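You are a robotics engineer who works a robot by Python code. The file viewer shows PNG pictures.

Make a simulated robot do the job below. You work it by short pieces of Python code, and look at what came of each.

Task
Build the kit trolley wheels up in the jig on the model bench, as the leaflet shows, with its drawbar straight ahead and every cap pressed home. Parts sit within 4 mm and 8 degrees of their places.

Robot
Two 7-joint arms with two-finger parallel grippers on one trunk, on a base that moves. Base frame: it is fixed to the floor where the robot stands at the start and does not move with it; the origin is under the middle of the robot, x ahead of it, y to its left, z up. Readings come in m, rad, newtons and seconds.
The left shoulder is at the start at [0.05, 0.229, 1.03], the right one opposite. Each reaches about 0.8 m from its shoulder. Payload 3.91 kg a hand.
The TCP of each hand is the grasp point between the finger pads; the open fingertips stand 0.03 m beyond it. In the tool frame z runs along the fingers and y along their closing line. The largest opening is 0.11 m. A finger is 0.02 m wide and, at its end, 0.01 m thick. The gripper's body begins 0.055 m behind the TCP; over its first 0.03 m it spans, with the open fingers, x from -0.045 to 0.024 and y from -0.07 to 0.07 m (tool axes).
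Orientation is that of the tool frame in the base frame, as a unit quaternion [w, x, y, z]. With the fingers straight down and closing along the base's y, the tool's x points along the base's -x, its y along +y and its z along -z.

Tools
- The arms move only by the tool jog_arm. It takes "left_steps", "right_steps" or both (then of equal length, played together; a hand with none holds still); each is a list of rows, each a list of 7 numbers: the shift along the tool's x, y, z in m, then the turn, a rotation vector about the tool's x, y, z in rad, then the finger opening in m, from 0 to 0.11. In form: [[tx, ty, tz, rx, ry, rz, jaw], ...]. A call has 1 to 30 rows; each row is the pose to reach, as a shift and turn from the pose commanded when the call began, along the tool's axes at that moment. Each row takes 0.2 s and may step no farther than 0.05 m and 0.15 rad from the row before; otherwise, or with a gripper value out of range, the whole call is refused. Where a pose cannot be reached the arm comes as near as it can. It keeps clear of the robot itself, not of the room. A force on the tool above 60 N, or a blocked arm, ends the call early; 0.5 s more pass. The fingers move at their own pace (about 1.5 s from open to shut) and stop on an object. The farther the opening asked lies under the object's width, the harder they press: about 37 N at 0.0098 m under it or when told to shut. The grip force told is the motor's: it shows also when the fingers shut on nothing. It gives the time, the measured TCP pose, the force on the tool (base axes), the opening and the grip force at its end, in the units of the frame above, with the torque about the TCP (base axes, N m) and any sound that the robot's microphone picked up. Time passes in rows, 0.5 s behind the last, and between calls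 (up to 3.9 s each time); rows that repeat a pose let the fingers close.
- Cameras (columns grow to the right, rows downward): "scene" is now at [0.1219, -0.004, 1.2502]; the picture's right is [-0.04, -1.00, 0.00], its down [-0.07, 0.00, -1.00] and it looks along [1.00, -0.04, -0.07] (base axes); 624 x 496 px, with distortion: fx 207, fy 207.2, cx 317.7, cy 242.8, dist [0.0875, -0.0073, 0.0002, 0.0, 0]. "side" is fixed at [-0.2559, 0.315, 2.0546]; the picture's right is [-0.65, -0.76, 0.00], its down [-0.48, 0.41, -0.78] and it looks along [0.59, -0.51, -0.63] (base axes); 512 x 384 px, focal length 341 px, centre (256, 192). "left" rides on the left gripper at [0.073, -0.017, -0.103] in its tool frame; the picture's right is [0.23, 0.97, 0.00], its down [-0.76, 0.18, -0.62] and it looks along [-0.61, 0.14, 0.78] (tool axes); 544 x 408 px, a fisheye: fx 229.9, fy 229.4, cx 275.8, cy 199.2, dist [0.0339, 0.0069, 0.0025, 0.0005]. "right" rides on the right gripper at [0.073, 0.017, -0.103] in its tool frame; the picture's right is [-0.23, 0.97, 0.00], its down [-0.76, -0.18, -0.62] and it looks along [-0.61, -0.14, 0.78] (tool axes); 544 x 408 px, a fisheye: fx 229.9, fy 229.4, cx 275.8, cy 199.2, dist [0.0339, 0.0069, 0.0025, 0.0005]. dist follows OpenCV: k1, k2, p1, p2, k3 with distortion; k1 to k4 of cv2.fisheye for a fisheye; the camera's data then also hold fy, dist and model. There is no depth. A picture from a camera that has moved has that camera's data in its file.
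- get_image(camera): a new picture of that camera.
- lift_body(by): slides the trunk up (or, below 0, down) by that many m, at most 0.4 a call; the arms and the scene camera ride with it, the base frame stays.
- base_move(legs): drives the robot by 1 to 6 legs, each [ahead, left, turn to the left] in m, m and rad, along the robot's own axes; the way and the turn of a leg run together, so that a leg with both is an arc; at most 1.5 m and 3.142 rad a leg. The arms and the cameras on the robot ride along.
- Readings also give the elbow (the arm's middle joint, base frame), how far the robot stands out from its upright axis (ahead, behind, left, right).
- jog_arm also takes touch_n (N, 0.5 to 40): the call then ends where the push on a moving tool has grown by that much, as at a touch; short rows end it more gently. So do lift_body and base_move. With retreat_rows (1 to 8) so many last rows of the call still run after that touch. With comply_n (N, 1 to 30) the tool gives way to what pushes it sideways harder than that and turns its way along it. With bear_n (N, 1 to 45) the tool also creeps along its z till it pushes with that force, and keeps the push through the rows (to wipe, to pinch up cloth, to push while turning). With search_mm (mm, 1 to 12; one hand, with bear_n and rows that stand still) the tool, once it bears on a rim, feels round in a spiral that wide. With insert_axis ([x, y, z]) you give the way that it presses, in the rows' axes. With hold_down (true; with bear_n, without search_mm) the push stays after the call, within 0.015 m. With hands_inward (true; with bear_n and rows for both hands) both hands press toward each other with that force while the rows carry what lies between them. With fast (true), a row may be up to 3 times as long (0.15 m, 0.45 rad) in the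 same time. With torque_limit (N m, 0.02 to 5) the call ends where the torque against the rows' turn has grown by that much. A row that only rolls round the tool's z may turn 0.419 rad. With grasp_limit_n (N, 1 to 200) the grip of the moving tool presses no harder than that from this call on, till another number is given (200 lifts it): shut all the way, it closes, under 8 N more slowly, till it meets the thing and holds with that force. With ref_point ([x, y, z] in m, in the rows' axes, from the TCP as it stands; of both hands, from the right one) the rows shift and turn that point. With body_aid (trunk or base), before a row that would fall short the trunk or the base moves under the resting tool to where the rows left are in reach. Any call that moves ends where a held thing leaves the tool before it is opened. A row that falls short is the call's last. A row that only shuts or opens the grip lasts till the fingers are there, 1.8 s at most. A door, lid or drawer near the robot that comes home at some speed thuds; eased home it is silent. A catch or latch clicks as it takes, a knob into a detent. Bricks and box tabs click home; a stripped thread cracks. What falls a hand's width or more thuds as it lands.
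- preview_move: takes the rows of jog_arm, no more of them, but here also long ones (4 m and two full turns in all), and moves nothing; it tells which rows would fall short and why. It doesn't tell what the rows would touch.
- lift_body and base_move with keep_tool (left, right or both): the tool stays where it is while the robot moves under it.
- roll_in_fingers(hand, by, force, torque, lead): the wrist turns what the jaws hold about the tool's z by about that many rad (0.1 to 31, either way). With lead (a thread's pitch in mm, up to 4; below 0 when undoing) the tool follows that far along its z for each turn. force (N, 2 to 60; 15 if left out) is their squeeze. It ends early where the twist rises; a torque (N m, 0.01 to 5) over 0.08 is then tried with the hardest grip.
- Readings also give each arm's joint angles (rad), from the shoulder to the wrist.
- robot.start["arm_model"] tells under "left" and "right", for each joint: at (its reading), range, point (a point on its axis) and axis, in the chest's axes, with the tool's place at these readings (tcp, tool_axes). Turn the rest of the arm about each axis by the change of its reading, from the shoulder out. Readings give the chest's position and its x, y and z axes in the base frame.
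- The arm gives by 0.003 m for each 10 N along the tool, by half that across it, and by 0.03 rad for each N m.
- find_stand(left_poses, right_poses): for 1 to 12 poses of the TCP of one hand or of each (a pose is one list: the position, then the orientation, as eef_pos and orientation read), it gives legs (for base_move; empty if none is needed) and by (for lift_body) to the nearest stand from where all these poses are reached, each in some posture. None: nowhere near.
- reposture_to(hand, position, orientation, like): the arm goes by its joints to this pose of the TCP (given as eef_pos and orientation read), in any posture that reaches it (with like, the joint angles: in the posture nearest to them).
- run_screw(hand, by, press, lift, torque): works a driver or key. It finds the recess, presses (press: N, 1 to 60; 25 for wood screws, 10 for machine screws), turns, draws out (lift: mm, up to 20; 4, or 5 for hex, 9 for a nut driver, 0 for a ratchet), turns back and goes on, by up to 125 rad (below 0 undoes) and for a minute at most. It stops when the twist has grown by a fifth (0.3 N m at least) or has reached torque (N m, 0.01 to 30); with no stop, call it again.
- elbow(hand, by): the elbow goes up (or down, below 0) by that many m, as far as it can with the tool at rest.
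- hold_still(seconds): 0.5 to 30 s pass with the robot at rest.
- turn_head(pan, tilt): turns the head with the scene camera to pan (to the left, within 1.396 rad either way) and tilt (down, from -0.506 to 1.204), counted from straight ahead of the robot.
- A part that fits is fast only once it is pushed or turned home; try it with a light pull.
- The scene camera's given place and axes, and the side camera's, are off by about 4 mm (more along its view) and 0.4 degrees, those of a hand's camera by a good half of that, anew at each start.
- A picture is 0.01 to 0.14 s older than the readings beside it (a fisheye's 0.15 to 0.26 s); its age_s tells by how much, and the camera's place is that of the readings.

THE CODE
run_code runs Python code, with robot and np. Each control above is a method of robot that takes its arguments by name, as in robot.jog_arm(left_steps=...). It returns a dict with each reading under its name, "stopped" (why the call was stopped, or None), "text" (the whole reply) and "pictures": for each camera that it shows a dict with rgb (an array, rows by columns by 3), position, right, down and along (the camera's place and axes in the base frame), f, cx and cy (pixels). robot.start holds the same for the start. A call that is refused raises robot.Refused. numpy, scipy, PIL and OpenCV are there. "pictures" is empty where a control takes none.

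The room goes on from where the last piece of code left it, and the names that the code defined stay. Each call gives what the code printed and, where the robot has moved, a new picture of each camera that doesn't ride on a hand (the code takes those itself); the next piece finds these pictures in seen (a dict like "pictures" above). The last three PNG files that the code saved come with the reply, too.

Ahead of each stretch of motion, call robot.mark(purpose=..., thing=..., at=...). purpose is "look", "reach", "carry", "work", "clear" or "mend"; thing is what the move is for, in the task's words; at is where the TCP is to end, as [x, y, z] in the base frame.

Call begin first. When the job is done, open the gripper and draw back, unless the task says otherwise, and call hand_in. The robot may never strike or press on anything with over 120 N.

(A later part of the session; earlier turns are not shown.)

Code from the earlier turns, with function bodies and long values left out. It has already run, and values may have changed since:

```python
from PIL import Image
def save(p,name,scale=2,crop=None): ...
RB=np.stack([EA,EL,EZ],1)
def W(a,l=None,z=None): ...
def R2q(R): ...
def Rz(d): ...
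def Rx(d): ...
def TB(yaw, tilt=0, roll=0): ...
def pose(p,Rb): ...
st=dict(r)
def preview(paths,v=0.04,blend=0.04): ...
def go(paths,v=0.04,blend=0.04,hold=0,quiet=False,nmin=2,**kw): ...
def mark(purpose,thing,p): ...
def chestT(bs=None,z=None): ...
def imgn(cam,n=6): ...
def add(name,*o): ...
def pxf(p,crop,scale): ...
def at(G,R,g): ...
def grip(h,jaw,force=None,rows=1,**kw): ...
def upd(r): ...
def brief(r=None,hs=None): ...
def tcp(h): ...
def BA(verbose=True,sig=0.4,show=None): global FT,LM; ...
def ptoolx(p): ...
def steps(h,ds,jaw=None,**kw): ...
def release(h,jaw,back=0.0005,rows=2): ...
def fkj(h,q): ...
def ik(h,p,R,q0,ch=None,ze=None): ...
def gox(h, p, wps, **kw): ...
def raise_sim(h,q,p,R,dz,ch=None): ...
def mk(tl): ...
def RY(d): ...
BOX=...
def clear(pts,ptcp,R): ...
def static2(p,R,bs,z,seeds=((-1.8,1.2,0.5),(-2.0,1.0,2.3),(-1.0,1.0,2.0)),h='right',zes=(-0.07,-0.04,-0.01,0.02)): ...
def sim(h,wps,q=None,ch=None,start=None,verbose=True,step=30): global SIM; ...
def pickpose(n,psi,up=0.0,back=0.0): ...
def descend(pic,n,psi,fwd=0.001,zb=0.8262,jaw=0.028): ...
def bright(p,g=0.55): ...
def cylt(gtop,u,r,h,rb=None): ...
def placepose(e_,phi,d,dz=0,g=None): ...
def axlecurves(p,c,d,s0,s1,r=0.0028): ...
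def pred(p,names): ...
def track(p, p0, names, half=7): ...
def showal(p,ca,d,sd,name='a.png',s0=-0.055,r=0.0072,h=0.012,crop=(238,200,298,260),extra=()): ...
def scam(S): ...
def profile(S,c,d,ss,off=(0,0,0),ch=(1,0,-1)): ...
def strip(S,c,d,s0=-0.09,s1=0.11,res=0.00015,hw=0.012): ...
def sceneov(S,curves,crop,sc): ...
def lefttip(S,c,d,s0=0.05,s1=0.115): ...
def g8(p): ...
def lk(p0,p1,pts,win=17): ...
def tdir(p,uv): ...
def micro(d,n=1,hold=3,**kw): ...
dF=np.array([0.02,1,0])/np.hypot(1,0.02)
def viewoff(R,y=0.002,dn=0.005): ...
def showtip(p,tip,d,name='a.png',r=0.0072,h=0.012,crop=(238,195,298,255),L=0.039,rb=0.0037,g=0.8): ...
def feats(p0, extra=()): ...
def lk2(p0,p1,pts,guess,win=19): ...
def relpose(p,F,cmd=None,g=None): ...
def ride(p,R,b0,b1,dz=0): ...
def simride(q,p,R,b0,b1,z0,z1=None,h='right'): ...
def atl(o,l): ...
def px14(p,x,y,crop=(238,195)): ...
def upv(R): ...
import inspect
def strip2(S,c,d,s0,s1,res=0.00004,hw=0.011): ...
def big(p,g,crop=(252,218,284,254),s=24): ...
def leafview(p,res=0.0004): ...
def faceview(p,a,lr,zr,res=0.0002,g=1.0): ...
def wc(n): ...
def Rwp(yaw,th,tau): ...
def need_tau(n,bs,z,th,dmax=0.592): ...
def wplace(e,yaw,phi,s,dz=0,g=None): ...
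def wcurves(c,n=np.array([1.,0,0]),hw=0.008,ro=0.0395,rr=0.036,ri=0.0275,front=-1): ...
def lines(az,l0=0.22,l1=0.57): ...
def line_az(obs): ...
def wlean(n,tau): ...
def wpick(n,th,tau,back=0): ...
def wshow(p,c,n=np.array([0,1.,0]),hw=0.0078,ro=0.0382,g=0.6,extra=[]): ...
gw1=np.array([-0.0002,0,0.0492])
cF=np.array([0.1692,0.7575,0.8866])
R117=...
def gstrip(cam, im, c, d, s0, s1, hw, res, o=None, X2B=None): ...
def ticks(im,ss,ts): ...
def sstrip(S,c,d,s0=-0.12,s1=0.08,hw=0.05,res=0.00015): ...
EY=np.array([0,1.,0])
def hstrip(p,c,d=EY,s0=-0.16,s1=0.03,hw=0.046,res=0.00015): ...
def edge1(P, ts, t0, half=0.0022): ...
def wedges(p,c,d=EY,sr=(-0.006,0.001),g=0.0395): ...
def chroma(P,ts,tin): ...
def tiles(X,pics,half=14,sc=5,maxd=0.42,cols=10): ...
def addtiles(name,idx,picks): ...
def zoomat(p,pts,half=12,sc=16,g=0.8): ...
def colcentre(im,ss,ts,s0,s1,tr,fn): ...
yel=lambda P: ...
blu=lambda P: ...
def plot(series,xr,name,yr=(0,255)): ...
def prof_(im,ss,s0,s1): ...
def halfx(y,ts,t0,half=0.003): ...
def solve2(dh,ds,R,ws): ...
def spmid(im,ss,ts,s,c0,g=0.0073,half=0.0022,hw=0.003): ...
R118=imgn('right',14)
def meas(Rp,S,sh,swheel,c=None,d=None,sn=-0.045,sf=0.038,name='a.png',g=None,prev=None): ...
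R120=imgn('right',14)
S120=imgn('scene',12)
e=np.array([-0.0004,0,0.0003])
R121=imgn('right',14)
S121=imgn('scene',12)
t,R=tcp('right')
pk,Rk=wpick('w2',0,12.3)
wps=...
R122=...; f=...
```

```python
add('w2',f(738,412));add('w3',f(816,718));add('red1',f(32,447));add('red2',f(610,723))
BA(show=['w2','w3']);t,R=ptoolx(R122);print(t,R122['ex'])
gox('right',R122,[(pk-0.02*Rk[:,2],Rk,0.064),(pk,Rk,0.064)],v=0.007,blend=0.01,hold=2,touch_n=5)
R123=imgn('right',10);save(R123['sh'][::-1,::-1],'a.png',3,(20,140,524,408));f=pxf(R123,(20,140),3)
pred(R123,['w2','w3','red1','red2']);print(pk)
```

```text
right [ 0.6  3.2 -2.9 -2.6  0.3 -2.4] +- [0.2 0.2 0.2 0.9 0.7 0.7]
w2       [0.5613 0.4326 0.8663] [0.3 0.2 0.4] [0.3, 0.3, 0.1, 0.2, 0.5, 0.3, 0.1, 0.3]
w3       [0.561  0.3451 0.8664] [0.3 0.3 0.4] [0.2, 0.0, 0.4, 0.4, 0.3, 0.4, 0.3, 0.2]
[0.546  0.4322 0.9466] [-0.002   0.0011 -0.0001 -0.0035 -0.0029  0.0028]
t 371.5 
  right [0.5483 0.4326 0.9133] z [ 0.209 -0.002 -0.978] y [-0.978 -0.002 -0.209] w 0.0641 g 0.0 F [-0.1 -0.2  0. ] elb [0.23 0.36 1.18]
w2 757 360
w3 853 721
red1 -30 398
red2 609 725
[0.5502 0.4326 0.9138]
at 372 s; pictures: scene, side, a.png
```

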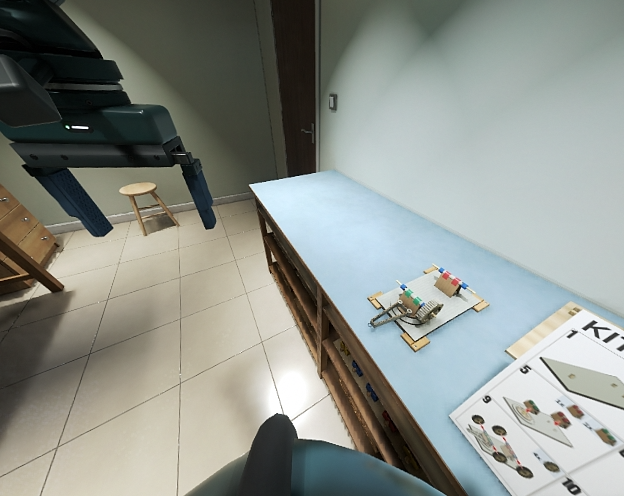

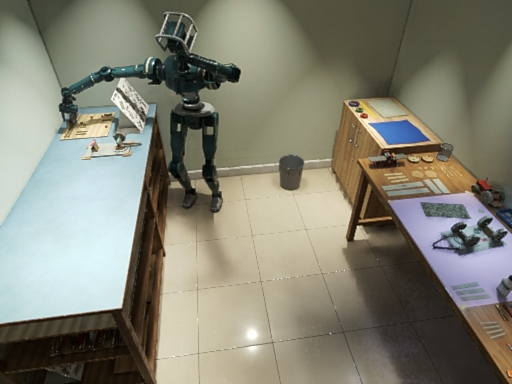

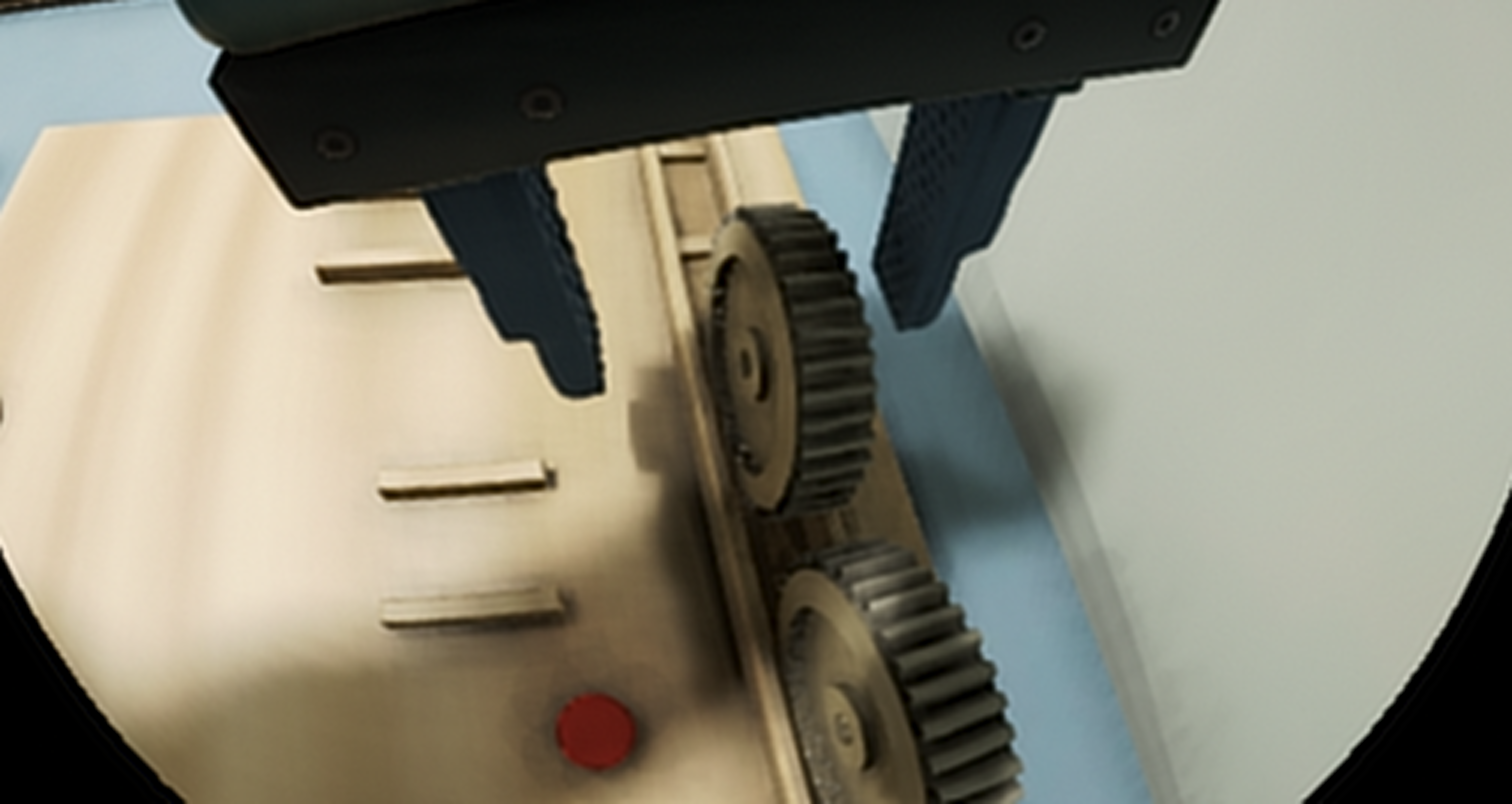

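```python
add('w2',f(746,363));add('w3',f(842,727));add('red2',f(595,732))
BA(verbose=False);t,R=ptoolx(R123);gw2=R.T@(wlean('w2',12.3)-t);print(gw2)
grip('right',0.0,force=16,rows=1)
u=np.array([-np.sin(np.radians(9)),0,np.cos(np.radians(9))])
dF2=np.array([0.02,1,0.024]);dF2/=np.linalg.norm(dF2);cF2=np.array([0.1688,0.7575,0.8863])
RA=Rz(-1.1)@Rx(1.0)@RY(8)@TB(180);pA=at(cF2+0.0875*dF2,RA,gw1)
t,R=tcp('right')
wps=[(t+0.035*u,R),(t+[-0.03,0.02,0.09],R),(np.array([0.36,0.66,1.045]),TB(140,0)),(np.array([0.22,0.825,1.03]),RA),(pA+[0.003,0.002,0.04],RA),(pA,RA)]
q=sim('right',wps+[(pA-0.04*dF2,RA)])
if SIM['ok'] and 0.017<st['right_width']<0.0205:
    mark('carry','wheel',pA-0.039*dF2)
    steps('right',[u*s for s in(0.002,0.005,0.009,0.015,0.023,0.035)])
    R124=imgn('right',10)
    if 0.017<st['right_width']<0.0188:
        go({'right':[(p,R_,0.0) for p,R_ in wps[1:]]},v=0.035,hold=3)
        R125=imgn('right',14);S125=imgn('scene',12);save(R125['sh'][::-1,::-1],'a.png',3,(20,140,524,408));f=pxf(R125,(20,140),3)
        pred(R125,['sFR','sFL','sBR','sBL','stF','stB']);print(chestT()[0],st['right_joint angles'])
        ims,sss,tss,ws=sstrip(S125,cF2,dF2,s0=-0.075,s1=0.125);imh,ssh,tsh,wh=hstrip(R125,gw1,s0=-0.03,s1=0.17)
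        Image.fromarray(np.vstack([ticks(ims,sss,tss)[:,:1330],ticks(imh,ssh,tsh)[:,:1330]])).save('b.png')
```

```text
[0.0002 0.0003 0.0475]
t 374.9 
  right [0.5493 0.4323 0.9138] z [ 0.214 -0.001 -0.977] y [-0.977  0.    -0.214] w 0.0183 g 13.0 F [1.7 0.3 2.4] elb [0.23 0.35 1.19]
right err 0.0000 {'leaf': 0.013, 'wall': 0.188, 'back': 0.093, 'bench': 0.137, 'obj': 0.064} margin 0.34 dq 0.12 q4 0.66 q6 1.07 q [ 1.33  0.97 -1.48  1.43 -1.56  1.41  1.69] elb [0.22 0.5  1.16]
at 375 s; pictures: scene, side
```

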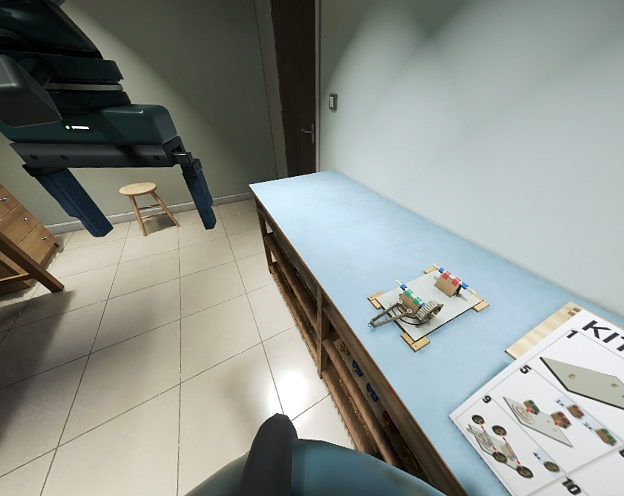

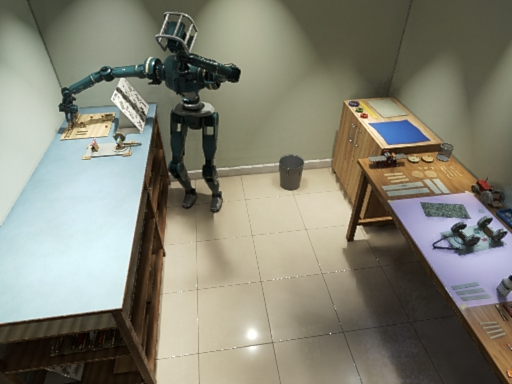

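```python
gw2=np.array([0.0002,0,0.0478])
def pathFL(phi):
    RA=Rz(-1.1)@Rx(1.0)@RY(phi)@TB(180);pA=at(cF2+0.0875*dF2,RA,gw2)
    return [(t+0.035*u,R),(t+[-0.03,0.02,0.09],R),(np.array([0.36,0.66,1.045]),TB(140,0)),(np.array([0.22,0.825,1.03]),RA),(pA+[0.003,0.002,0.04],RA),(pA,RA)]
for phi in(-10,0,8,15):
    w_=pathFL(phi);sim('right',w_+[(w_[-1][0]-0.04*dF2,w_[-1][1])])
w_=pathFL(8);q=sim('right',w_[:1])
for dz in(0.02,0.035):
    q2=raise_sim('right',q,*w_[0],dz);sim('right',w_[1:]+[(w_[-1][0]-0.04*dF2,w_[-1][1])],q=q2,start=w_[0])
```

```text
right err 0.0000 {'leaf': 0.016, 'wall': 0.188, 'back': 0.093, 'bench': 0.137, 'obj': 0.063} margin 0.34 dq 0.12 q4 0.66 q6 1.07 q [ 1.37  0.92 -1.56  1.62 -1.87  1.48  1.97] elb [0.21 0.52 1.17]
right err 0.0000 {'leaf': 0.015, 'wall': 0.188, 'back': 0.093, 'bench': 0.137, 'obj': 0.064} margin 0.35 dq 0.12 q4 0.66 q6 1.07 q [ 1.35  0.95 -1.51  1.53 -1.7   1.43  1.82] elb [0.22 0.51 1.17]
right err 0.0000 {'leaf': 0.012, 'wall': 0.188, 'back': 0.093, 'bench': 0.137, 'obj': 0.064} margin 0.35 dq 0.12 q4 0.66 q6 1.07 q [ 1.33  0.97 -1.48  1.43 -1.56  1.41  1.69] elb [0.22 0.5  1.16]
right err 0.0000 {'leaf': 0.008, 'wall': 0.188, 'back': 0.093, 'bench': 0.136, 'obj': 0.063} margin 0.34 dq 0.12 q4 0.66 q6 1.07 q [ 1.3   0.96 -1.44  1.34 -1.43  1.42  1.58] elb [0.22 0.5  1.16]
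right err 0.0000 {'leaf': 0.043, 'wall': 0.217, 'back': 0.093, 'bench': 0.133, 'obj': 0.06} margin 0.61 dq 0.06 q4 0.64 q6 1.07 q [ 1.31  1.53 -1.64  0.75 -1.43  1.14  2.02] elb [0.23 0.33 1.2 ]
right err 0.0000 {'leaf': 0.05, 'wall': 0.188, 'back': 0.1, 'bench': 0.157, 'obj': 0.071} margin 0.39 dq 0.14 q4 0.79 q6 1.15 q [ 1.67  0.93 -1.99  1.43 -1.32  1.21  1.66] elb [0.22 0.52 1.22]
right err 0.0000 {'leaf': 0.05, 'wall': 0.188, 'back': 0.1, 'bench': 0.157, 'obj': 0.071} margin 0.39 dq 0.14 q4 0.79 q6 1.15 q [ 1.67  0.93 -1.99  1.43 -1.32  1.21  1.66] elb [0.22 0.52 1.22]
at 375 s; pictures: none, as the robot has not moved
```

```python
mark('carry','wheel',w_[-1][0]-0.039*dF2)
steps('right',[u*s for s in(0.002,0.005,0.009,0.015,0.023,0.035,0.05)]+[u*0.065+[-0.005,0.003,0]])
R124=imgn('right',10)
r=upd(robot.elbow(hand='right',by=0.015));brief(r);print(st['right_joint angles'])
q=sim('right',w_[2:]+[(w_[-1][0]-0.04*dF2,w_[-1][1])])
if SIM['ok'] and 0.017<st['right_width']<0.0188:
    go({'right':[(p,R_,0.0) for p,R_ in w_[2:]]},v=0.035,hold=3)
    R125=imgn('right',14);S125=imgn('scene',12);save(R125['sh'][::-1,::-1],'a.png',3,(20,140,524,408));f=pxf(R125,(20,140),3)
    pred(R125,['sFR','sFL','sBR','sBL','stF','stB']);print(chestT()[0],st['right_joint angles'])
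    ims,sss,tss,ws=sstrip(S125,cF2,dF2,s0=-0.075,s1=0.125);imh,ssh,tsh,wh=hstrip(R125,gw2,s0=-0.03,s1=0.17)
    Image.fromarray(np.vstack([ticks(ims,sss,tss)[:,:1330],ticks(imh,ssh,tsh)[:,:1330]])).save('b.png')
```

```text
t 377.1 
  right [0.5321 0.4354 0.9787] z [ 0.213 -0.001 -0.977] y [-0.977 -0.003 -0.213] w 0.018 g 13.7 F [-0.4  0.5  0. ] elb [0.22 0.31 1.2 ]
t 379.2 
  right [0.5328 0.4345 0.9797] z [ 0.214  0.001 -0.977] y [-0.977 -0.003 -0.214] w 0.018 g 14.5 F [0. 0. 0.] elb [0.22 0.31 1.21]
[1.15, 1.604, -1.398, 0.885, -1.51, 1.201, 2.089]
right err 0.0000 {'leaf': -0.004, 'wall': 0.192, 'back': 0.112, 'bench': 0.157, 'obj': 0.071} margin 0.32 dq 0.10 q4 0.92 q6 1.20 q [ 1.17  0.95 -1.28  1.43 -1.66  1.47  1.69] elb [0.22 0.5  1.15]
at 379 s; pictures: scene, side
```

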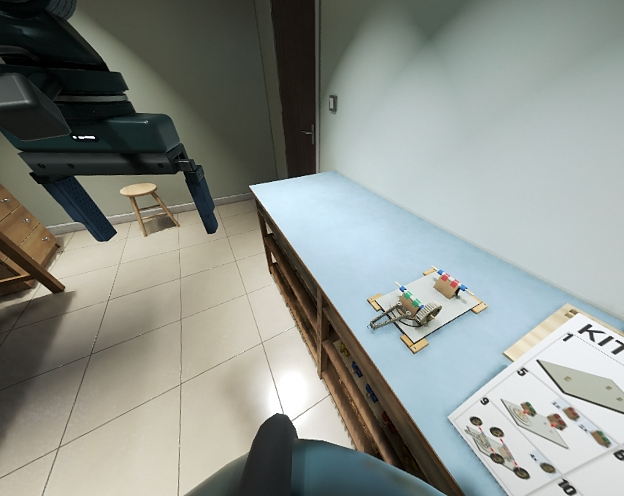

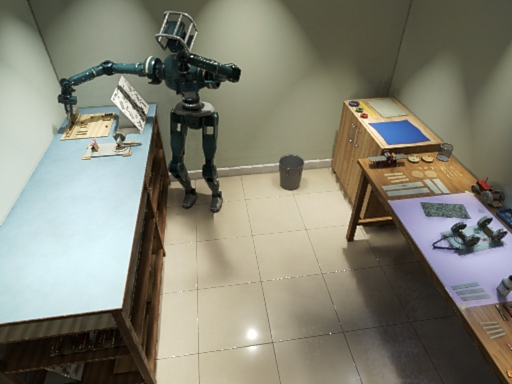

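```python
print(chestT()[0])
q=sim('right',w_[2:3])
for dz in(0.03,0.05):
    q2=raise_sim('right',q,*w_[2],dz);print(q2.round(2));sim('right',w_[3:]+[(w_[-1][0]-0.04*dF2,w_[-1][1])],q=q2,start=w_[2])
for dz in(0.03,0.05):
    c_,Rc_=chestT();t,R=tcp('right');print('trunk',dz);sim('right',w_[2:]+[(w_[-1][0]-0.04*dF2,w_[-1][1])],ch=(c_+[0,0,dz],Rc_),start=(t+[0,0,dz],R))
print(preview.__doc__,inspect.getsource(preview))
```

```text
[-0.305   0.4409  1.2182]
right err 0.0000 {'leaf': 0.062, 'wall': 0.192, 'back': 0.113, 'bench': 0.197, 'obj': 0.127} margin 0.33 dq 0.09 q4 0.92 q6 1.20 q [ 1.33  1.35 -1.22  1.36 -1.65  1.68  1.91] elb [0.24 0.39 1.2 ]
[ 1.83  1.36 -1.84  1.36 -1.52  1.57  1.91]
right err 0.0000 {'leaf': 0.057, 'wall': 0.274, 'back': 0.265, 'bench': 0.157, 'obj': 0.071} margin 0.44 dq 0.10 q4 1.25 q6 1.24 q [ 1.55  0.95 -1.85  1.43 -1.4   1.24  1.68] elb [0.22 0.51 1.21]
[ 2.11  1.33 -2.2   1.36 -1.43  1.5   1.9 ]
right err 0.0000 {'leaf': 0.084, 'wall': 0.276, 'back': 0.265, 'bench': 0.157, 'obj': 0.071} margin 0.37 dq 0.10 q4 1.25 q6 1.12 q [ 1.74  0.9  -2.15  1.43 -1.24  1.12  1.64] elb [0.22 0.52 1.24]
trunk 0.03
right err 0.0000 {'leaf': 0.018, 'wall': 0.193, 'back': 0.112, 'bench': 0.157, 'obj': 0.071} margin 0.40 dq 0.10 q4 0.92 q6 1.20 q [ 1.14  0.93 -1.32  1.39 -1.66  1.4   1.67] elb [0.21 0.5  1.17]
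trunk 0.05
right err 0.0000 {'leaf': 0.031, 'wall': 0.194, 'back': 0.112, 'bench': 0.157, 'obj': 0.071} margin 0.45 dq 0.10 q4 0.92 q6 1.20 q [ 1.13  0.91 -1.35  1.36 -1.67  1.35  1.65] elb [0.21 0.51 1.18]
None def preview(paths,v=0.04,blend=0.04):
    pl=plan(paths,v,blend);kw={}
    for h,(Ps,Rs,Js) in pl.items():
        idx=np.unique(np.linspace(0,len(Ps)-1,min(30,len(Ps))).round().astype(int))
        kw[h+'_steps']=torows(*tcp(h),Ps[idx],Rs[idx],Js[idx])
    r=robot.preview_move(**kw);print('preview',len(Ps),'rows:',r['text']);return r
at 379 s; pictures: none, as the robot has not moved
```

```python
go({'right':[(w_[2][0],w_[2][1],0.0)]},v=0.04)
R124b=imgn('right',10)
r=upd(robot.elbow(hand='right',by=0.035));brief(r);print(st['right_joint angles'],chestT()[0])
q=sim('right',w_[3:]+[(w_[-1][0]-0.04*dF2,w_[-1][1])])
if SIM['ok'] and 0.017<st['right_width']<0.0188:
    go({'right':[(p,R_,0.0) for p,R_ in w_[3:]]},v=0.035,hold=3)
    R125=imgn('right',14);S125=imgn('scene',12);save(R125['sh'][::-1,::-1],'a.png',3,(20,140,524,408));f=pxf(R125,(20,140),3)
    pred(R125,['sFR','sFL','sBR','sBL','stF','stB']);print(chestT()[0],st['right_joint angles'])
    ims,sss,tss,ws=sstrip(S125,cF2,dF2,s0=-0.075,s1=0.125);imh,ssh,tsh,wh=hstrip(R125,gw2,s0=-0.03,s1=0.17)
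    Image.fromarray(np.vstack([ticks(ims,sss,tss)[:,:1330],ticks(imh,ssh,tsh)[:,:1330]])).save('b.png')
```

```text
t 381.4 
  right [0.3582 0.6619 1.0431] z [ 0.004 -0.    -1.   ] y [-0.646 -0.764 -0.002] w 0.018 g 13.7 F [-0.2 -0.1  0. ] elb [0.24 0.39 1.2 ]
t 382.6 
  right [0.3581 0.6619 1.0428] z [ 0.003  0.    -1.   ] y [-0.647 -0.763 -0.002] w 0.018 g 13.8 F [ 0.5 -0.  -0.7] elb [0.24 0.39 1.2 ]
[1.262, 1.342, -1.152, 1.354, -1.665, 1.67, 1.92] [-0.3055  0.4398  1.2245]
right err 0.0000 {'leaf': -0.007, 'wall': 0.276, 'back': 0.267, 'bench': 0.157, 'obj': 0.071} margin 0.31 dq 0.10 q4 1.24 q6 1.48 q [ 1.12  0.93 -1.22  1.42 -1.69  1.48  1.68] elb [0.21 0.5  1.14]
at 383 s; pictures: scene, side
```

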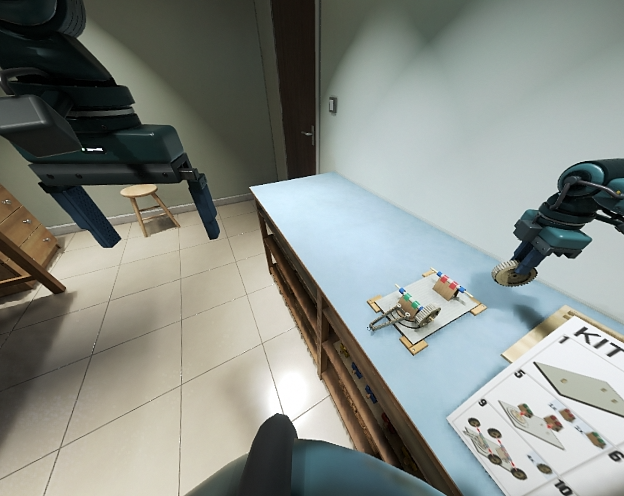

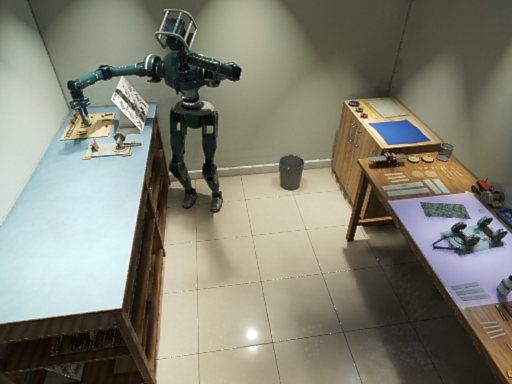

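```python
print(r['text'][:900])
q0=np.array(st['right_joint angles']);p3,R3w=w_[3]
qa=sim('right',w_[3:4],verbose=False)
ch=chestT()
for ze in(1.22,1.24,1.26):
    q1=qa.copy()
    z0=ik('right',p3,R3w,q1)[2][3][2]
    q1=raise_sim('right',q1,p3,R3w,ze-z0);q1=ik('right',p3,R3w,q1)[0];print(ze,q1.round(2))
    sim('right',w_[4:]+[(w_[-1][0]-0.04*dF2,w_[-1][1])],q=q1,start=w_[3])
    o=[]
    for k in np.linspace(0,1,7):
        t_,R_,pts,_=fkj('right',q0+k*(q1-q0));t_=ch[1]@t_+ch[0];o.append((t_.round(3).tolist(),float(clear(pts@ch[1].T+ch[0],t_,ch[1]@R_)['leaf'])))
    print(o)
```

```text
time_s: 382.6
left_eef_pos: [1.4594, -0.6278, 1.2431]
left_orientation: [0.0, 0.898, -0.439, 0.001]
left_force: [1.2, 0.3, 0.0]
left_ft_torque: [-0.03, 0.0, 0.0]
left_width: 0.1101
left_grasp_force: 0.1
left_joint angles: [1.967, 0.7, -1.37, 1.831, 2.007, -1.915, 1.241]
left_elbow: [1.3197, -0.8702, 1.3234]
right_eef_pos: [1.9861, -0.158, 1.0438]
right_orientation: [-0.002, 0.988, 0.151, 0.001]
right_force: [0.3, 0.4, -0.7]
right_ft_torque: [0.01, 0.01, 0.04]
right_width: 0.018
right_grasp_force: 13.8
right_joint angles: [1.262, 1.342, -1.152, 1.354, -1.665, 1.67, 1.92]
right_elbow: [2.1528, -0.4067, 1.2035]
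trunk travel left (down, up): [-0.437, 0.066]
robot x, y, heading: [1.8199, -0.8415, 2.233]
stands out: [0.496, 0.295, 0.478, 0.639]
chest position: [1.8197, -0.838, 1.2245]
chest axes: [[-0.6128, 0.7902, 0.0], [-0.7902, -0.6128, 0.0], [0.0, 0.0, 1.0]]
head pan, tilt: [-0.148, 0.649]
1.22 [ 1.55  0.91 -1.55  1.23 -1.44  1.55  1.55]
right err 0.0000 {'leaf': 0.035, 'wall': 0.304, 'back': 0.363, 'bench': 0.157, 'obj': 0.071} margin 0.47 dq 0.09 q4 1.23 q6 1.33 q [ 1.38  0.95 -1.61  1.42 -1.51  1.33  1.68] elb [0.22 0.51 1.19]
[([0.359, 0.662, 1.043], 0.063), ([0.337, 0.693, 1.035], 0.06), ([0.315, 0.723, 1.03], 0.059), ([0.292, 0.752, 1.027], 0.06), ([0.268, 0.778, 1.026], 0.062), ([0.244, 0.802, 1.027], 0.066), ([0.22, 0.825, 1.03], 0.072)]
1.24 [ 1.66  0.91 -1.75  1.23 -1.34  1.48  1.54]
right err 0.0000 {'leaf': 0.056, 'wall': 0.304, 'back': 0.363, 'bench': 0.157, 'obj': 0.071} margin 0.54 dq 0.09 q4 1.23 q6 1.25 q [ 1.51  0.94 -1.81  1.42 -1.42  1.25  1.67] elb [0.22 0.51 1.21]
[([0.359, 0.662, 1.043], 0.063), ([0.335, 0.695, 1.033], 0.062), ([0.31, 0.726, 1.027], 0.063), ([0.286, 0.755, 1.024], 0.066), ([0.262, 0.781, 1.023], 0.072), ([0.24, 0.804, 1.026], 0.081), ([0.22, 0.825, 1.03], 0.091)]
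1.26 [ 1.78  0.89 -1.94  1.23 -1.23  1.41  1.52]
right err 0.0000 {'leaf': 0.074, 'wall': 0.304, 'back': 0.363, 'bench': 0.157, 'obj': 0.071} margin 0.56 dq 0.09 q4 1.23 q6 1.17 q [ 1.64  0.92 -2.    1.42 -1.32  1.17  1.66] elb [0.22 0.52 1.23]
[([0.359, 0.662, 1.043], 0.063), ([0.332, 0.698, 1.031], 0.063), ([0.304, 0.73, 1.023], 0.066), ([0.278, 0.759, 1.02], 0.072), ([0.255, 0.784, 1.02], 0.082), ([0.235, 0.806, 1.024], 0.095), ([0.22, 0.825, 1.03], 0.111)]
at 383 s; pictures: none, as the robot has not moved
```

```python
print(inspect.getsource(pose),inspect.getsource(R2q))
def repost(h,p,R,like):
    r=upd(robot.reposture_to(hand=h,position=[float(x) for x in W(p)],orientation=[float(x) for x in R2q(RB@R)],like=[float(x) for x in like]));brief(r);print(st[h+'_joint angles'],chestT()[0]);return r
tt,RR_=tcp('right');print(np.round(R2q(RB@RR_),3),st['right_orientation'],W(tt))
q1=raise_sim('right',qa,p3,R3w,1.245-ik('right',p3,R3w,qa)[2][3][2]);q1=ik('right',p3,R3w,q1)[0]
assert abs(abs(np.dot(R2q(RB@RR_),st['right_orientation']))-1)<0.01
r=repost('right',p3,R3w,q1)
q=sim('right',w_[4:]+[(w_[-1][0]-0.04*dF2,w_[-1][1])])
if SIM['ok'] and 0.017<st['right_width']<0.0188 and not r['stopped']:
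    go({'right':[(p,R_,0.0) for p,R_ in w_[4:]]},v=0.025,hold=3)
    R125=imgn('right',14);S125=imgn('scene',12);save(R125['sh'][::-1,::-1],'a.png',3,(20,140,524,408));f=pxf(R125,(20,140),3)
    pred(R125,['sFR','sFL','sBR','sBL','stF','stB']);print(chestT()[0],st['right_joint angles'])
    ims,sss,tss,ws=sstrip(S125,cF2,dF2,s0=-0.075,s1=0.125);imh,ssh,tsh,wh=hstrip(R125,gw2,s0=-0.03,s1=0.17)
    Image.fromarray(np.vstack([ticks(ims,sss,tss)[:,:1330],ticks(imh,ssh,tsh)[:,:1330]])).save('b.png')
```

```text
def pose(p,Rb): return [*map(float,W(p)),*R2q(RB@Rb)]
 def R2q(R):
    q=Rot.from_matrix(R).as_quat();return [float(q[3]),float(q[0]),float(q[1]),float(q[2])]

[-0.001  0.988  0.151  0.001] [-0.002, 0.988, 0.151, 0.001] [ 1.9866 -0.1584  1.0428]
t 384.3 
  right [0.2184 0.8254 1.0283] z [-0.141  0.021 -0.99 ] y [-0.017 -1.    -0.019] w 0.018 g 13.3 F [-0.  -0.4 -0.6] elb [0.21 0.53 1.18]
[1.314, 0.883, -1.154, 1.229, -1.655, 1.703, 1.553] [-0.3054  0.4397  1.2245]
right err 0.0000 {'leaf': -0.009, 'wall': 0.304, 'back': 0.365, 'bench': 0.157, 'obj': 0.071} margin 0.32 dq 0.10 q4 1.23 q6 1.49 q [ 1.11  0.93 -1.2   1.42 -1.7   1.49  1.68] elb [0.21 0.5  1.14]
at 384 s; pictures: scene, side
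```

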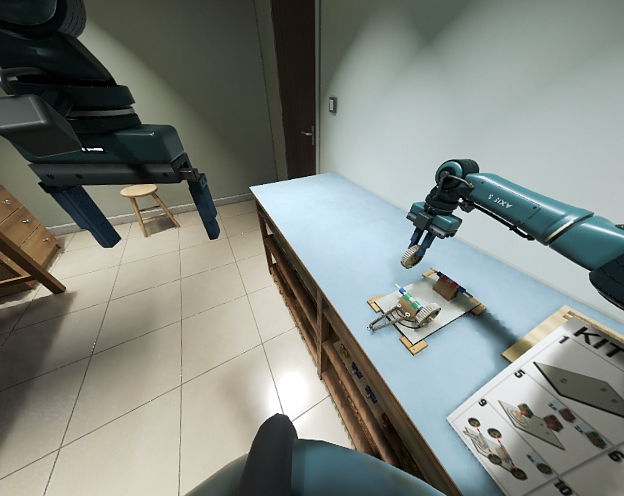

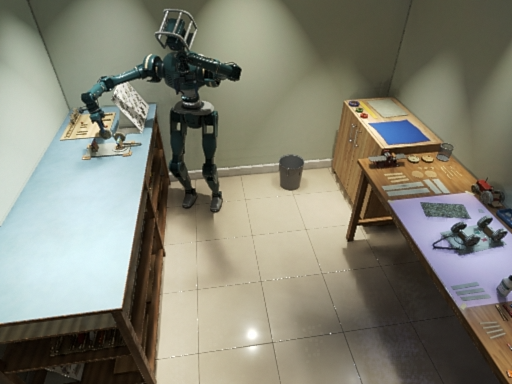

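```python
c_,Rc_=chestT();t,R=tcp('right');q0=np.array(st['right_joint angles'])
for dz in(0.04,0.06):
    q=q0
    for k in(.25,.5,.75,1): q=ik('right',t,R,q,(c_+[0,0,dz*k],Rc_))[0]
    print('keep',dz);sim('right',w_[4:]+[(w_[-1][0]-0.04*dF2,w_[-1][1])],q=q,ch=(c_+[0,0,dz],Rc_))
    print('ride',dz);sim('right',w_[4:]+[(w_[-1][0]-0.04*dF2,w_[-1][1])],ch=(c_+[0,0,dz],Rc_),start=(t+[0,0,dz],R))
for phi in(-5,-15):
    ww=pathFL(phi);print(phi);sim('right',ww[4:]+[(ww[-1][0]-0.04*dF2,ww[-1][1])],ch=(c_+[0,0,0.06],Rc_),start=(t+[0,0,0.06],R))
r=preview({'right':[(p,R_,0.0) for p,R_ in w_[4:]]})
```

```text
keep 0.04
right err 0.0000 {'leaf': 0.015, 'wall': 0.304, 'back': 0.365, 'bench': 0.157, 'obj': 0.071} margin 0.40 dq 0.10 q4 1.19 q6 1.41 q [ 1.05  0.9  -1.22  1.36 -1.73  1.41  1.65] elb [0.21 0.5  1.17]
ride 0.04
right err 0.0000 {'leaf': 0.015, 'wall': 0.304, 'back': 0.363, 'bench': 0.157, 'obj': 0.071} margin 0.32 dq 0.09 q4 1.18 q6 1.41 q [ 1.05  0.9  -1.22  1.36 -1.73  1.41  1.65] elb [0.21 0.5  1.17]
keep 0.06
right err 0.0000 {'leaf': 0.028, 'wall': 0.304, 'back': 0.365, 'bench': 0.157, 'obj': 0.071} margin 0.44 dq 0.10 q4 1.15 q6 1.37 q [ 1.02  0.88 -1.23  1.33 -1.74  1.37  1.63] elb [0.2  0.51 1.18]
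ride 0.06
right err 0.0000 {'leaf': 0.028, 'wall': 0.304, 'back': 0.363, 'bench': 0.157, 'obj': 0.071} margin 0.32 dq 0.10 q4 1.15 q6 1.37 q [ 1.02  0.88 -1.23  1.33 -1.74  1.37  1.63] elb [0.2  0.51 1.18]
-5
right err 0.0000 {'leaf': 0.032, 'wall': 0.304, 'back': 0.365, 'bench': 0.158, 'obj': 0.072} margin 0.32 dq 0.09 q4 1.24 q6 1.40 q [ 1.06  0.87 -1.32  1.47 -1.97  1.4   1.85] elb [0.2  0.51 1.18]
-15
right err 0.0000 {'leaf': 0.032, 'wall': 0.304, 'back': 0.365, 'bench': 0.154, 'obj': 0.069} margin 0.32 dq 0.09 q4 1.25 q6 1.46 q [ 1.09  0.83 -1.4   1.55 -2.14  1.46  2.01] elb [0.2  0.52 1.18]
preview 5 rows: every row is in reach
at 384 s; pictures: scene, side
```

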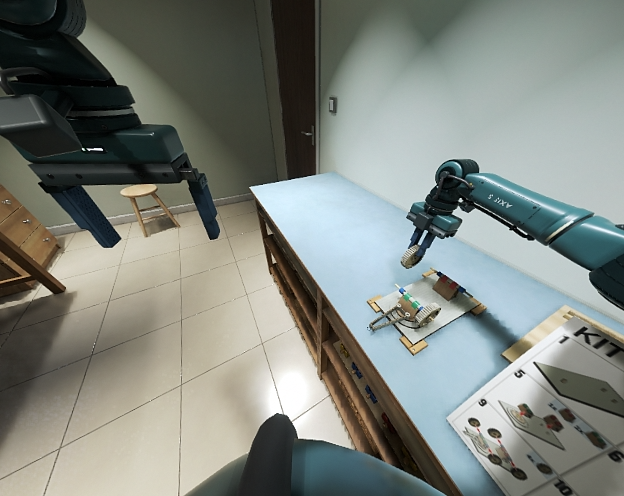

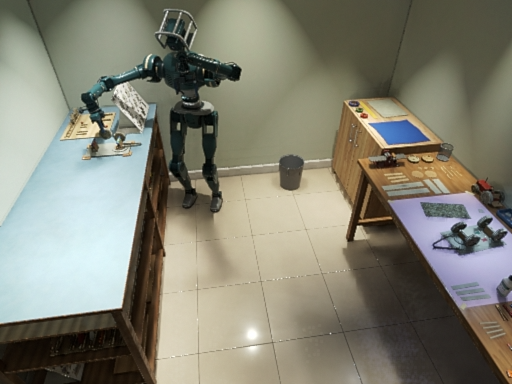

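```python
r=upd(robot.elbow(hand='right',by=0.06));brief(r);print(st['right_joint angles'],chestT()[0]);print(r['text'][900:])
q=sim('right',w_[4:]+[(w_[-1][0]-0.04*dF2,w_[-1][1])])
```

```text
t 385.3 
  right [0.2187 0.8255 1.0286] z [-0.141  0.021 -0.99 ] y [-0.019 -1.    -0.019] w 0.018 g 13.2 F [ 0.4 -0.3 -0.1] elb [0.21 0.52 1.21]
[1.494, 0.913, -1.464, 1.227, -1.489, 1.581, 1.553] [-0.3047  0.44    1.2237]
48, 0.649]
right err 0.0000 {'leaf': 0.025, 'wall': 0.304, 'back': 0.364, 'bench': 0.157, 'obj': 0.071} margin 0.44 dq 0.10 q4 1.24 q6 1.36 q [ 1.32  0.96 -1.52  1.42 -1.55  1.36  1.69] elb [0.22 0.51 1.18]
at 385 s; pictures: scene, side
```

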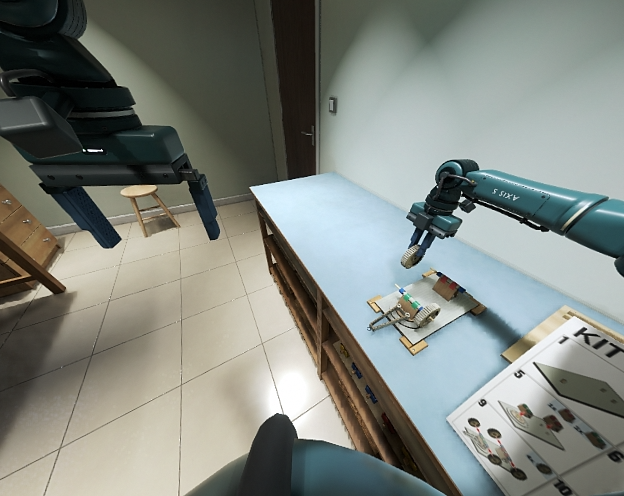

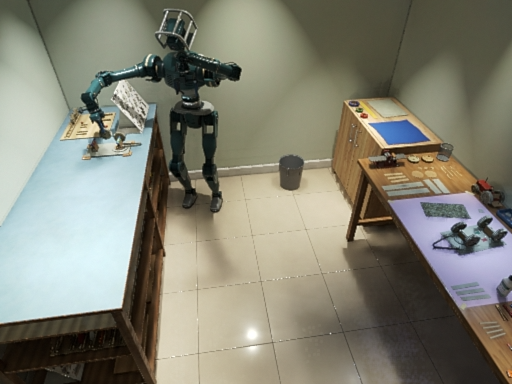

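```python
go({'right':[(p,R_,0.0) for p,R_ in w_[4:]]},v=0.025,hold=3)
R125=imgn('right',14);S125=imgn('scene',12);save(R125['sh'][::-1,::-1],'a.png',3,(20,140,524,408));f=pxf(R125,(20,140),3)
pred(R125,['sFR','sFL','sBR','sBL','stF','stB']);print(chestT()[0],st['right_joint angles']);sim('right',[(tcp('right')[0]-0.04*dF2,w_[-1][1])])
ims,sss,tss,ws=sstrip(S125,cF2,dF2,s0=-0.075,s1=0.125);imh,ssh,tsh,wh=hstrip(R125,gw2,s0=-0.03,s1=0.17)
Image.fromarray(np.vstack([ticks(ims,sss,tss)[:,:1330],ticks(imh,ssh,tsh)[:,:1330]])).save('b.png')
```

```text
t 387.2 
  right [0.1782 0.8429 0.9365] z [-0.141  0.022 -0.99 ] y [-0.019 -1.    -0.02 ] w 0.018 g 13.6 F [-0.1  0.7  0.2] elb [0.2  0.54 1.17]
sFR 283 368
sFL 691 299
sBR 277 1278
sBL 965 1205
stF 112 326
stB -14 725
[-0.3047  0.4401  1.2237] [1.332, 0.826, -1.499, 1.229, -1.548, 1.391, 1.625]
right err 0.0000 {'leaf': 0.023, 'wall': 0.304, 'back': 0.401, 'bench': 0.158, 'obj': 0.071} margin 0.62 dq 0.07 q4 1.26 q6 1.37 q [ 1.31  0.96 -1.5   1.42 -1.56  1.37  1.68] elb [0.22 0.5  1.18]
at 387 s; pictures: scene, side, a.png, b.png
```

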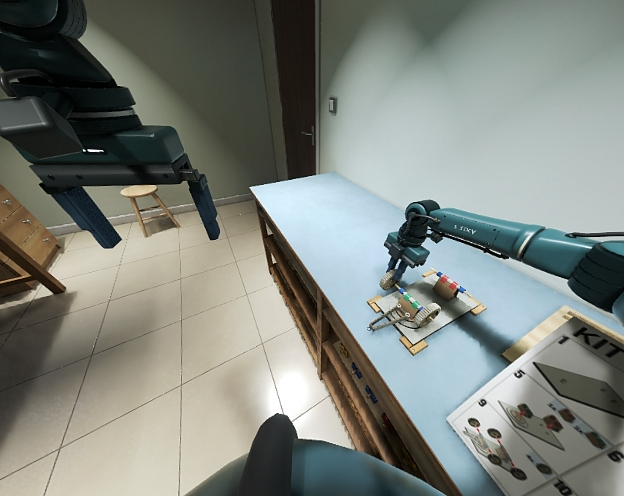

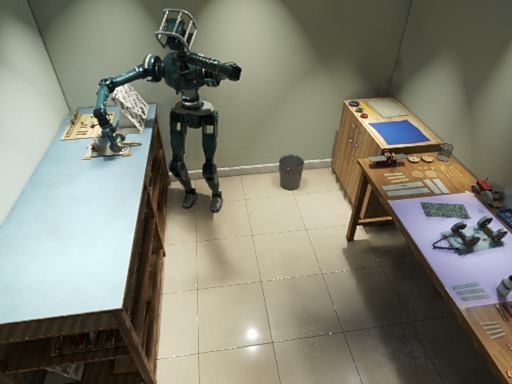

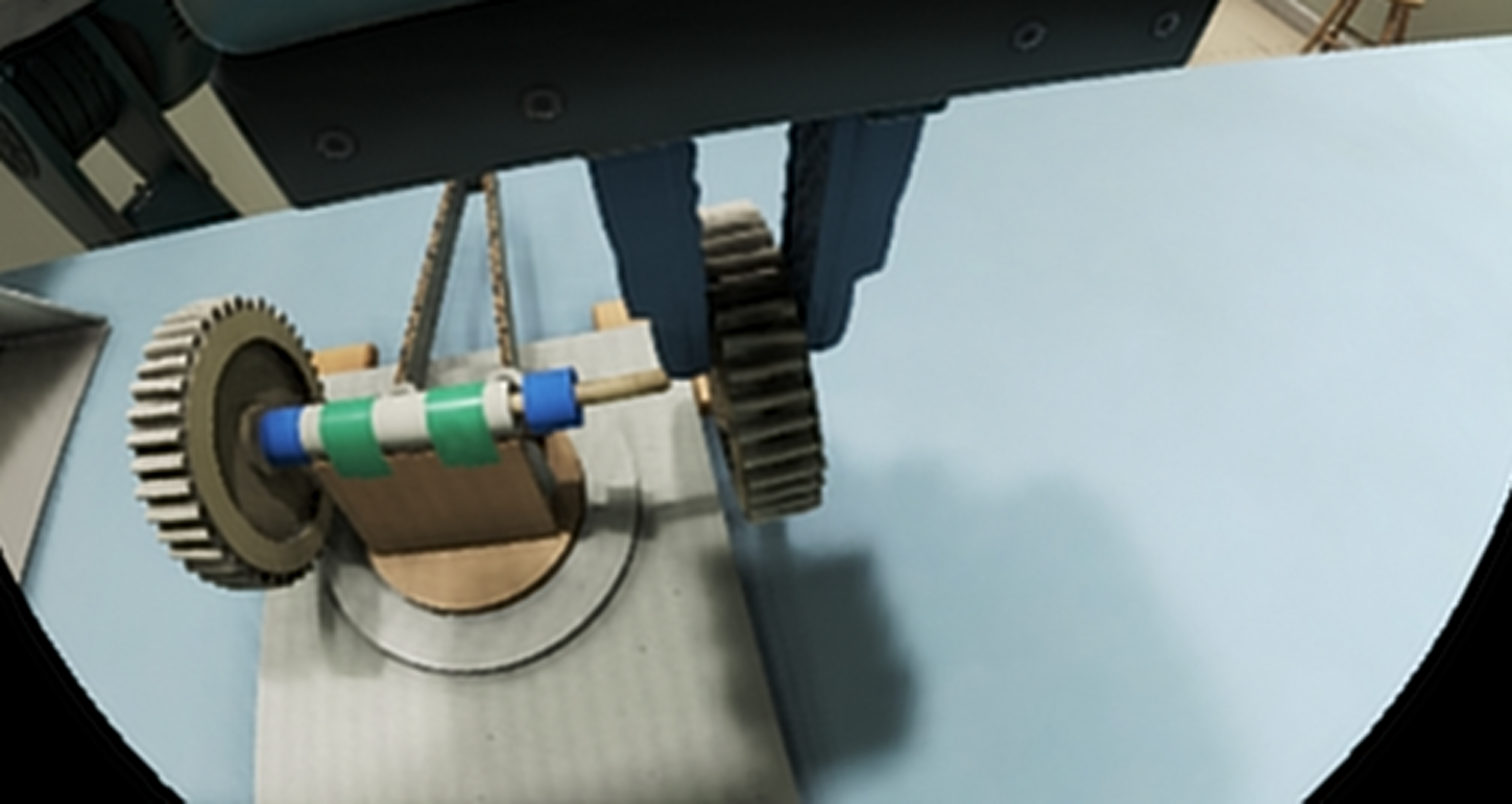

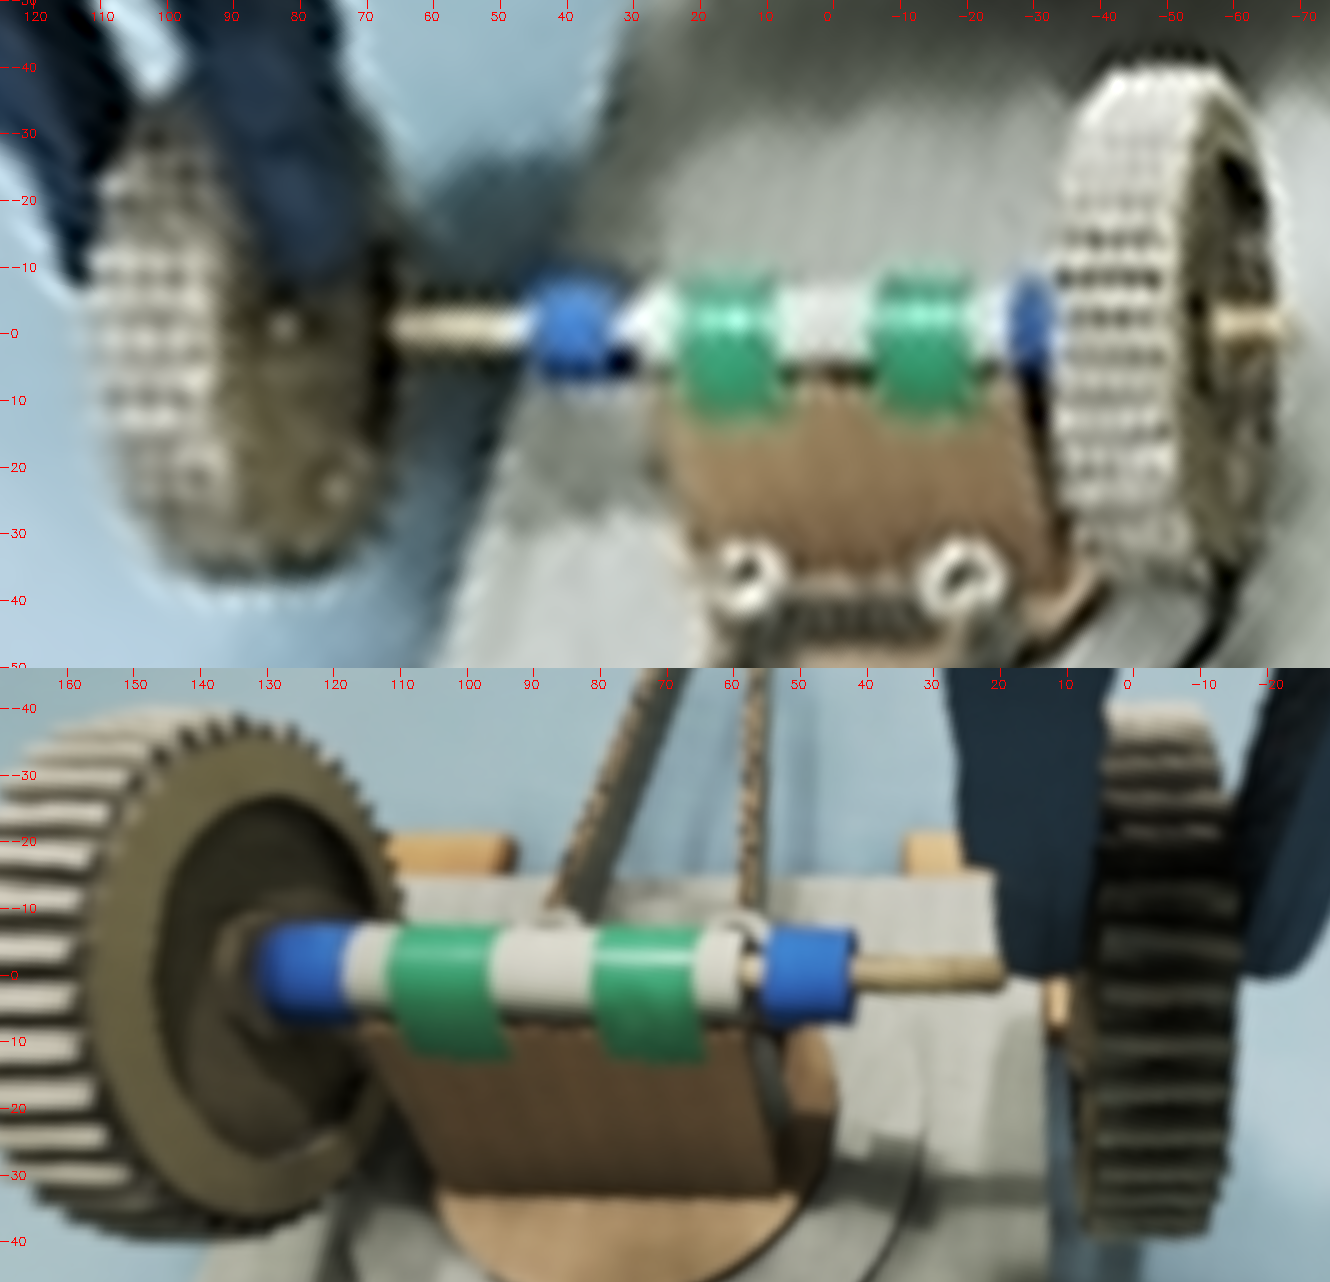

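```python
def wchroma(p,g,sr=(-0.006,0.001),name=None):
    im,ss,ts,w=hstrip(p,g,EY,sr[0],sr[1],0.048,0.0001);P=im.mean(1);out=[];ser=[]
    for sgn in(-1,1):
        y,cw=chroma(P,ts,(sgn*0.03,sgn*0.037));m=abs(ts-sgn*0.04)<0.005;y=y/np.interp(sgn*0.0435,ts,y);tt,yy=ts[m][::sgn],y[m][::sgn];i=np.argmax(yy>0.5)
        out.append(np.interp(0.5,yy[i-1:i+1],tt[i-1:i+1])*1e3);ser.append((abs(ts[m])*1e3,y[m]))
    print('wheel edges %.2f %.2f mid %.2f half %.2f'%(out[0],out[1],sum(out)/2,(out[1]-out[0])/2));return ser
ser=wchroma(R125,gw2)+wchroma(R124b,gw2);wchroma(R117,gw1);wchroma(R118,gw1);wchroma(R121,gw1)
plot(ser,(35,45),'a.png',(-0.2,1.3))
print('hand spacers',np.round(spmid(imh,ssh,tsh,0.049,0.0),2),np.round(spmid(imh,ssh,tsh,0.124,-0.0005),2))
print('hand axle',[(s,colcentre(imh,ssh,tsh,s*1e-3-0.002,s*1e-3+0.002,(-0.0055,0.0055),yel)) for s in(26,30,35,39)],np.round(spmid(imh,ssh,tsh,0.031,0,0.0028,0.0013),2))
print('scene spacer',np.round(spmid(ims,sss,tss,0.038,-0.0005,half=0.003),2))
P1=prof_(ims,sss,0.035,0.041);P2=prof_(ims,sss,0.053,0.062);P3=prof_(ims,sss,0.080,0.084);P4=prof_(ims,sss,0.080,0.092);P5=prof_(ims,sss,0.099,0.104)
plot([(tss*1e3,P1[:,0]),(tss*1e3,P2[:,0]),(tss*1e3,P3[:,0]),(tss*1e3,P4[:,1]),(tss*1e3,P5[:,1]),(tss*1e3,P1[:,2])],(-44,44),'b.png')
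print('bottom edge',halfx(P4[:,1],tss,0.038)*1e3)
```

```text
wheel edges -40.05 39.92 mid -0.06 half 39.98
wheel edges -39.55 43.38 mid 1.91 half 41.46
wheel edges -40.53 40.76 mid 0.12 half 40.64
wheel edges -40.54 40.03 mid -0.25 half 40.28
wheel edges -40.57 39.46 mid -0.55 half 40.02
hand spacers [0.3  7.43] [-1.15  8.81]
hand axle [(26, (np.float64(0.01), np.float64(4.64))), (30, (np.float64(0.12), np.float64(4.76))), (35, (np.float64(0.14), np.float64(4.84))), (39, (np.float64(0.02), np.float64(4.76)))] [0.09 2.97]
scene spacer [0.12 7.35]
bottom edge 37.725762999665605
at 387 s; pictures: a.png, b.png
```

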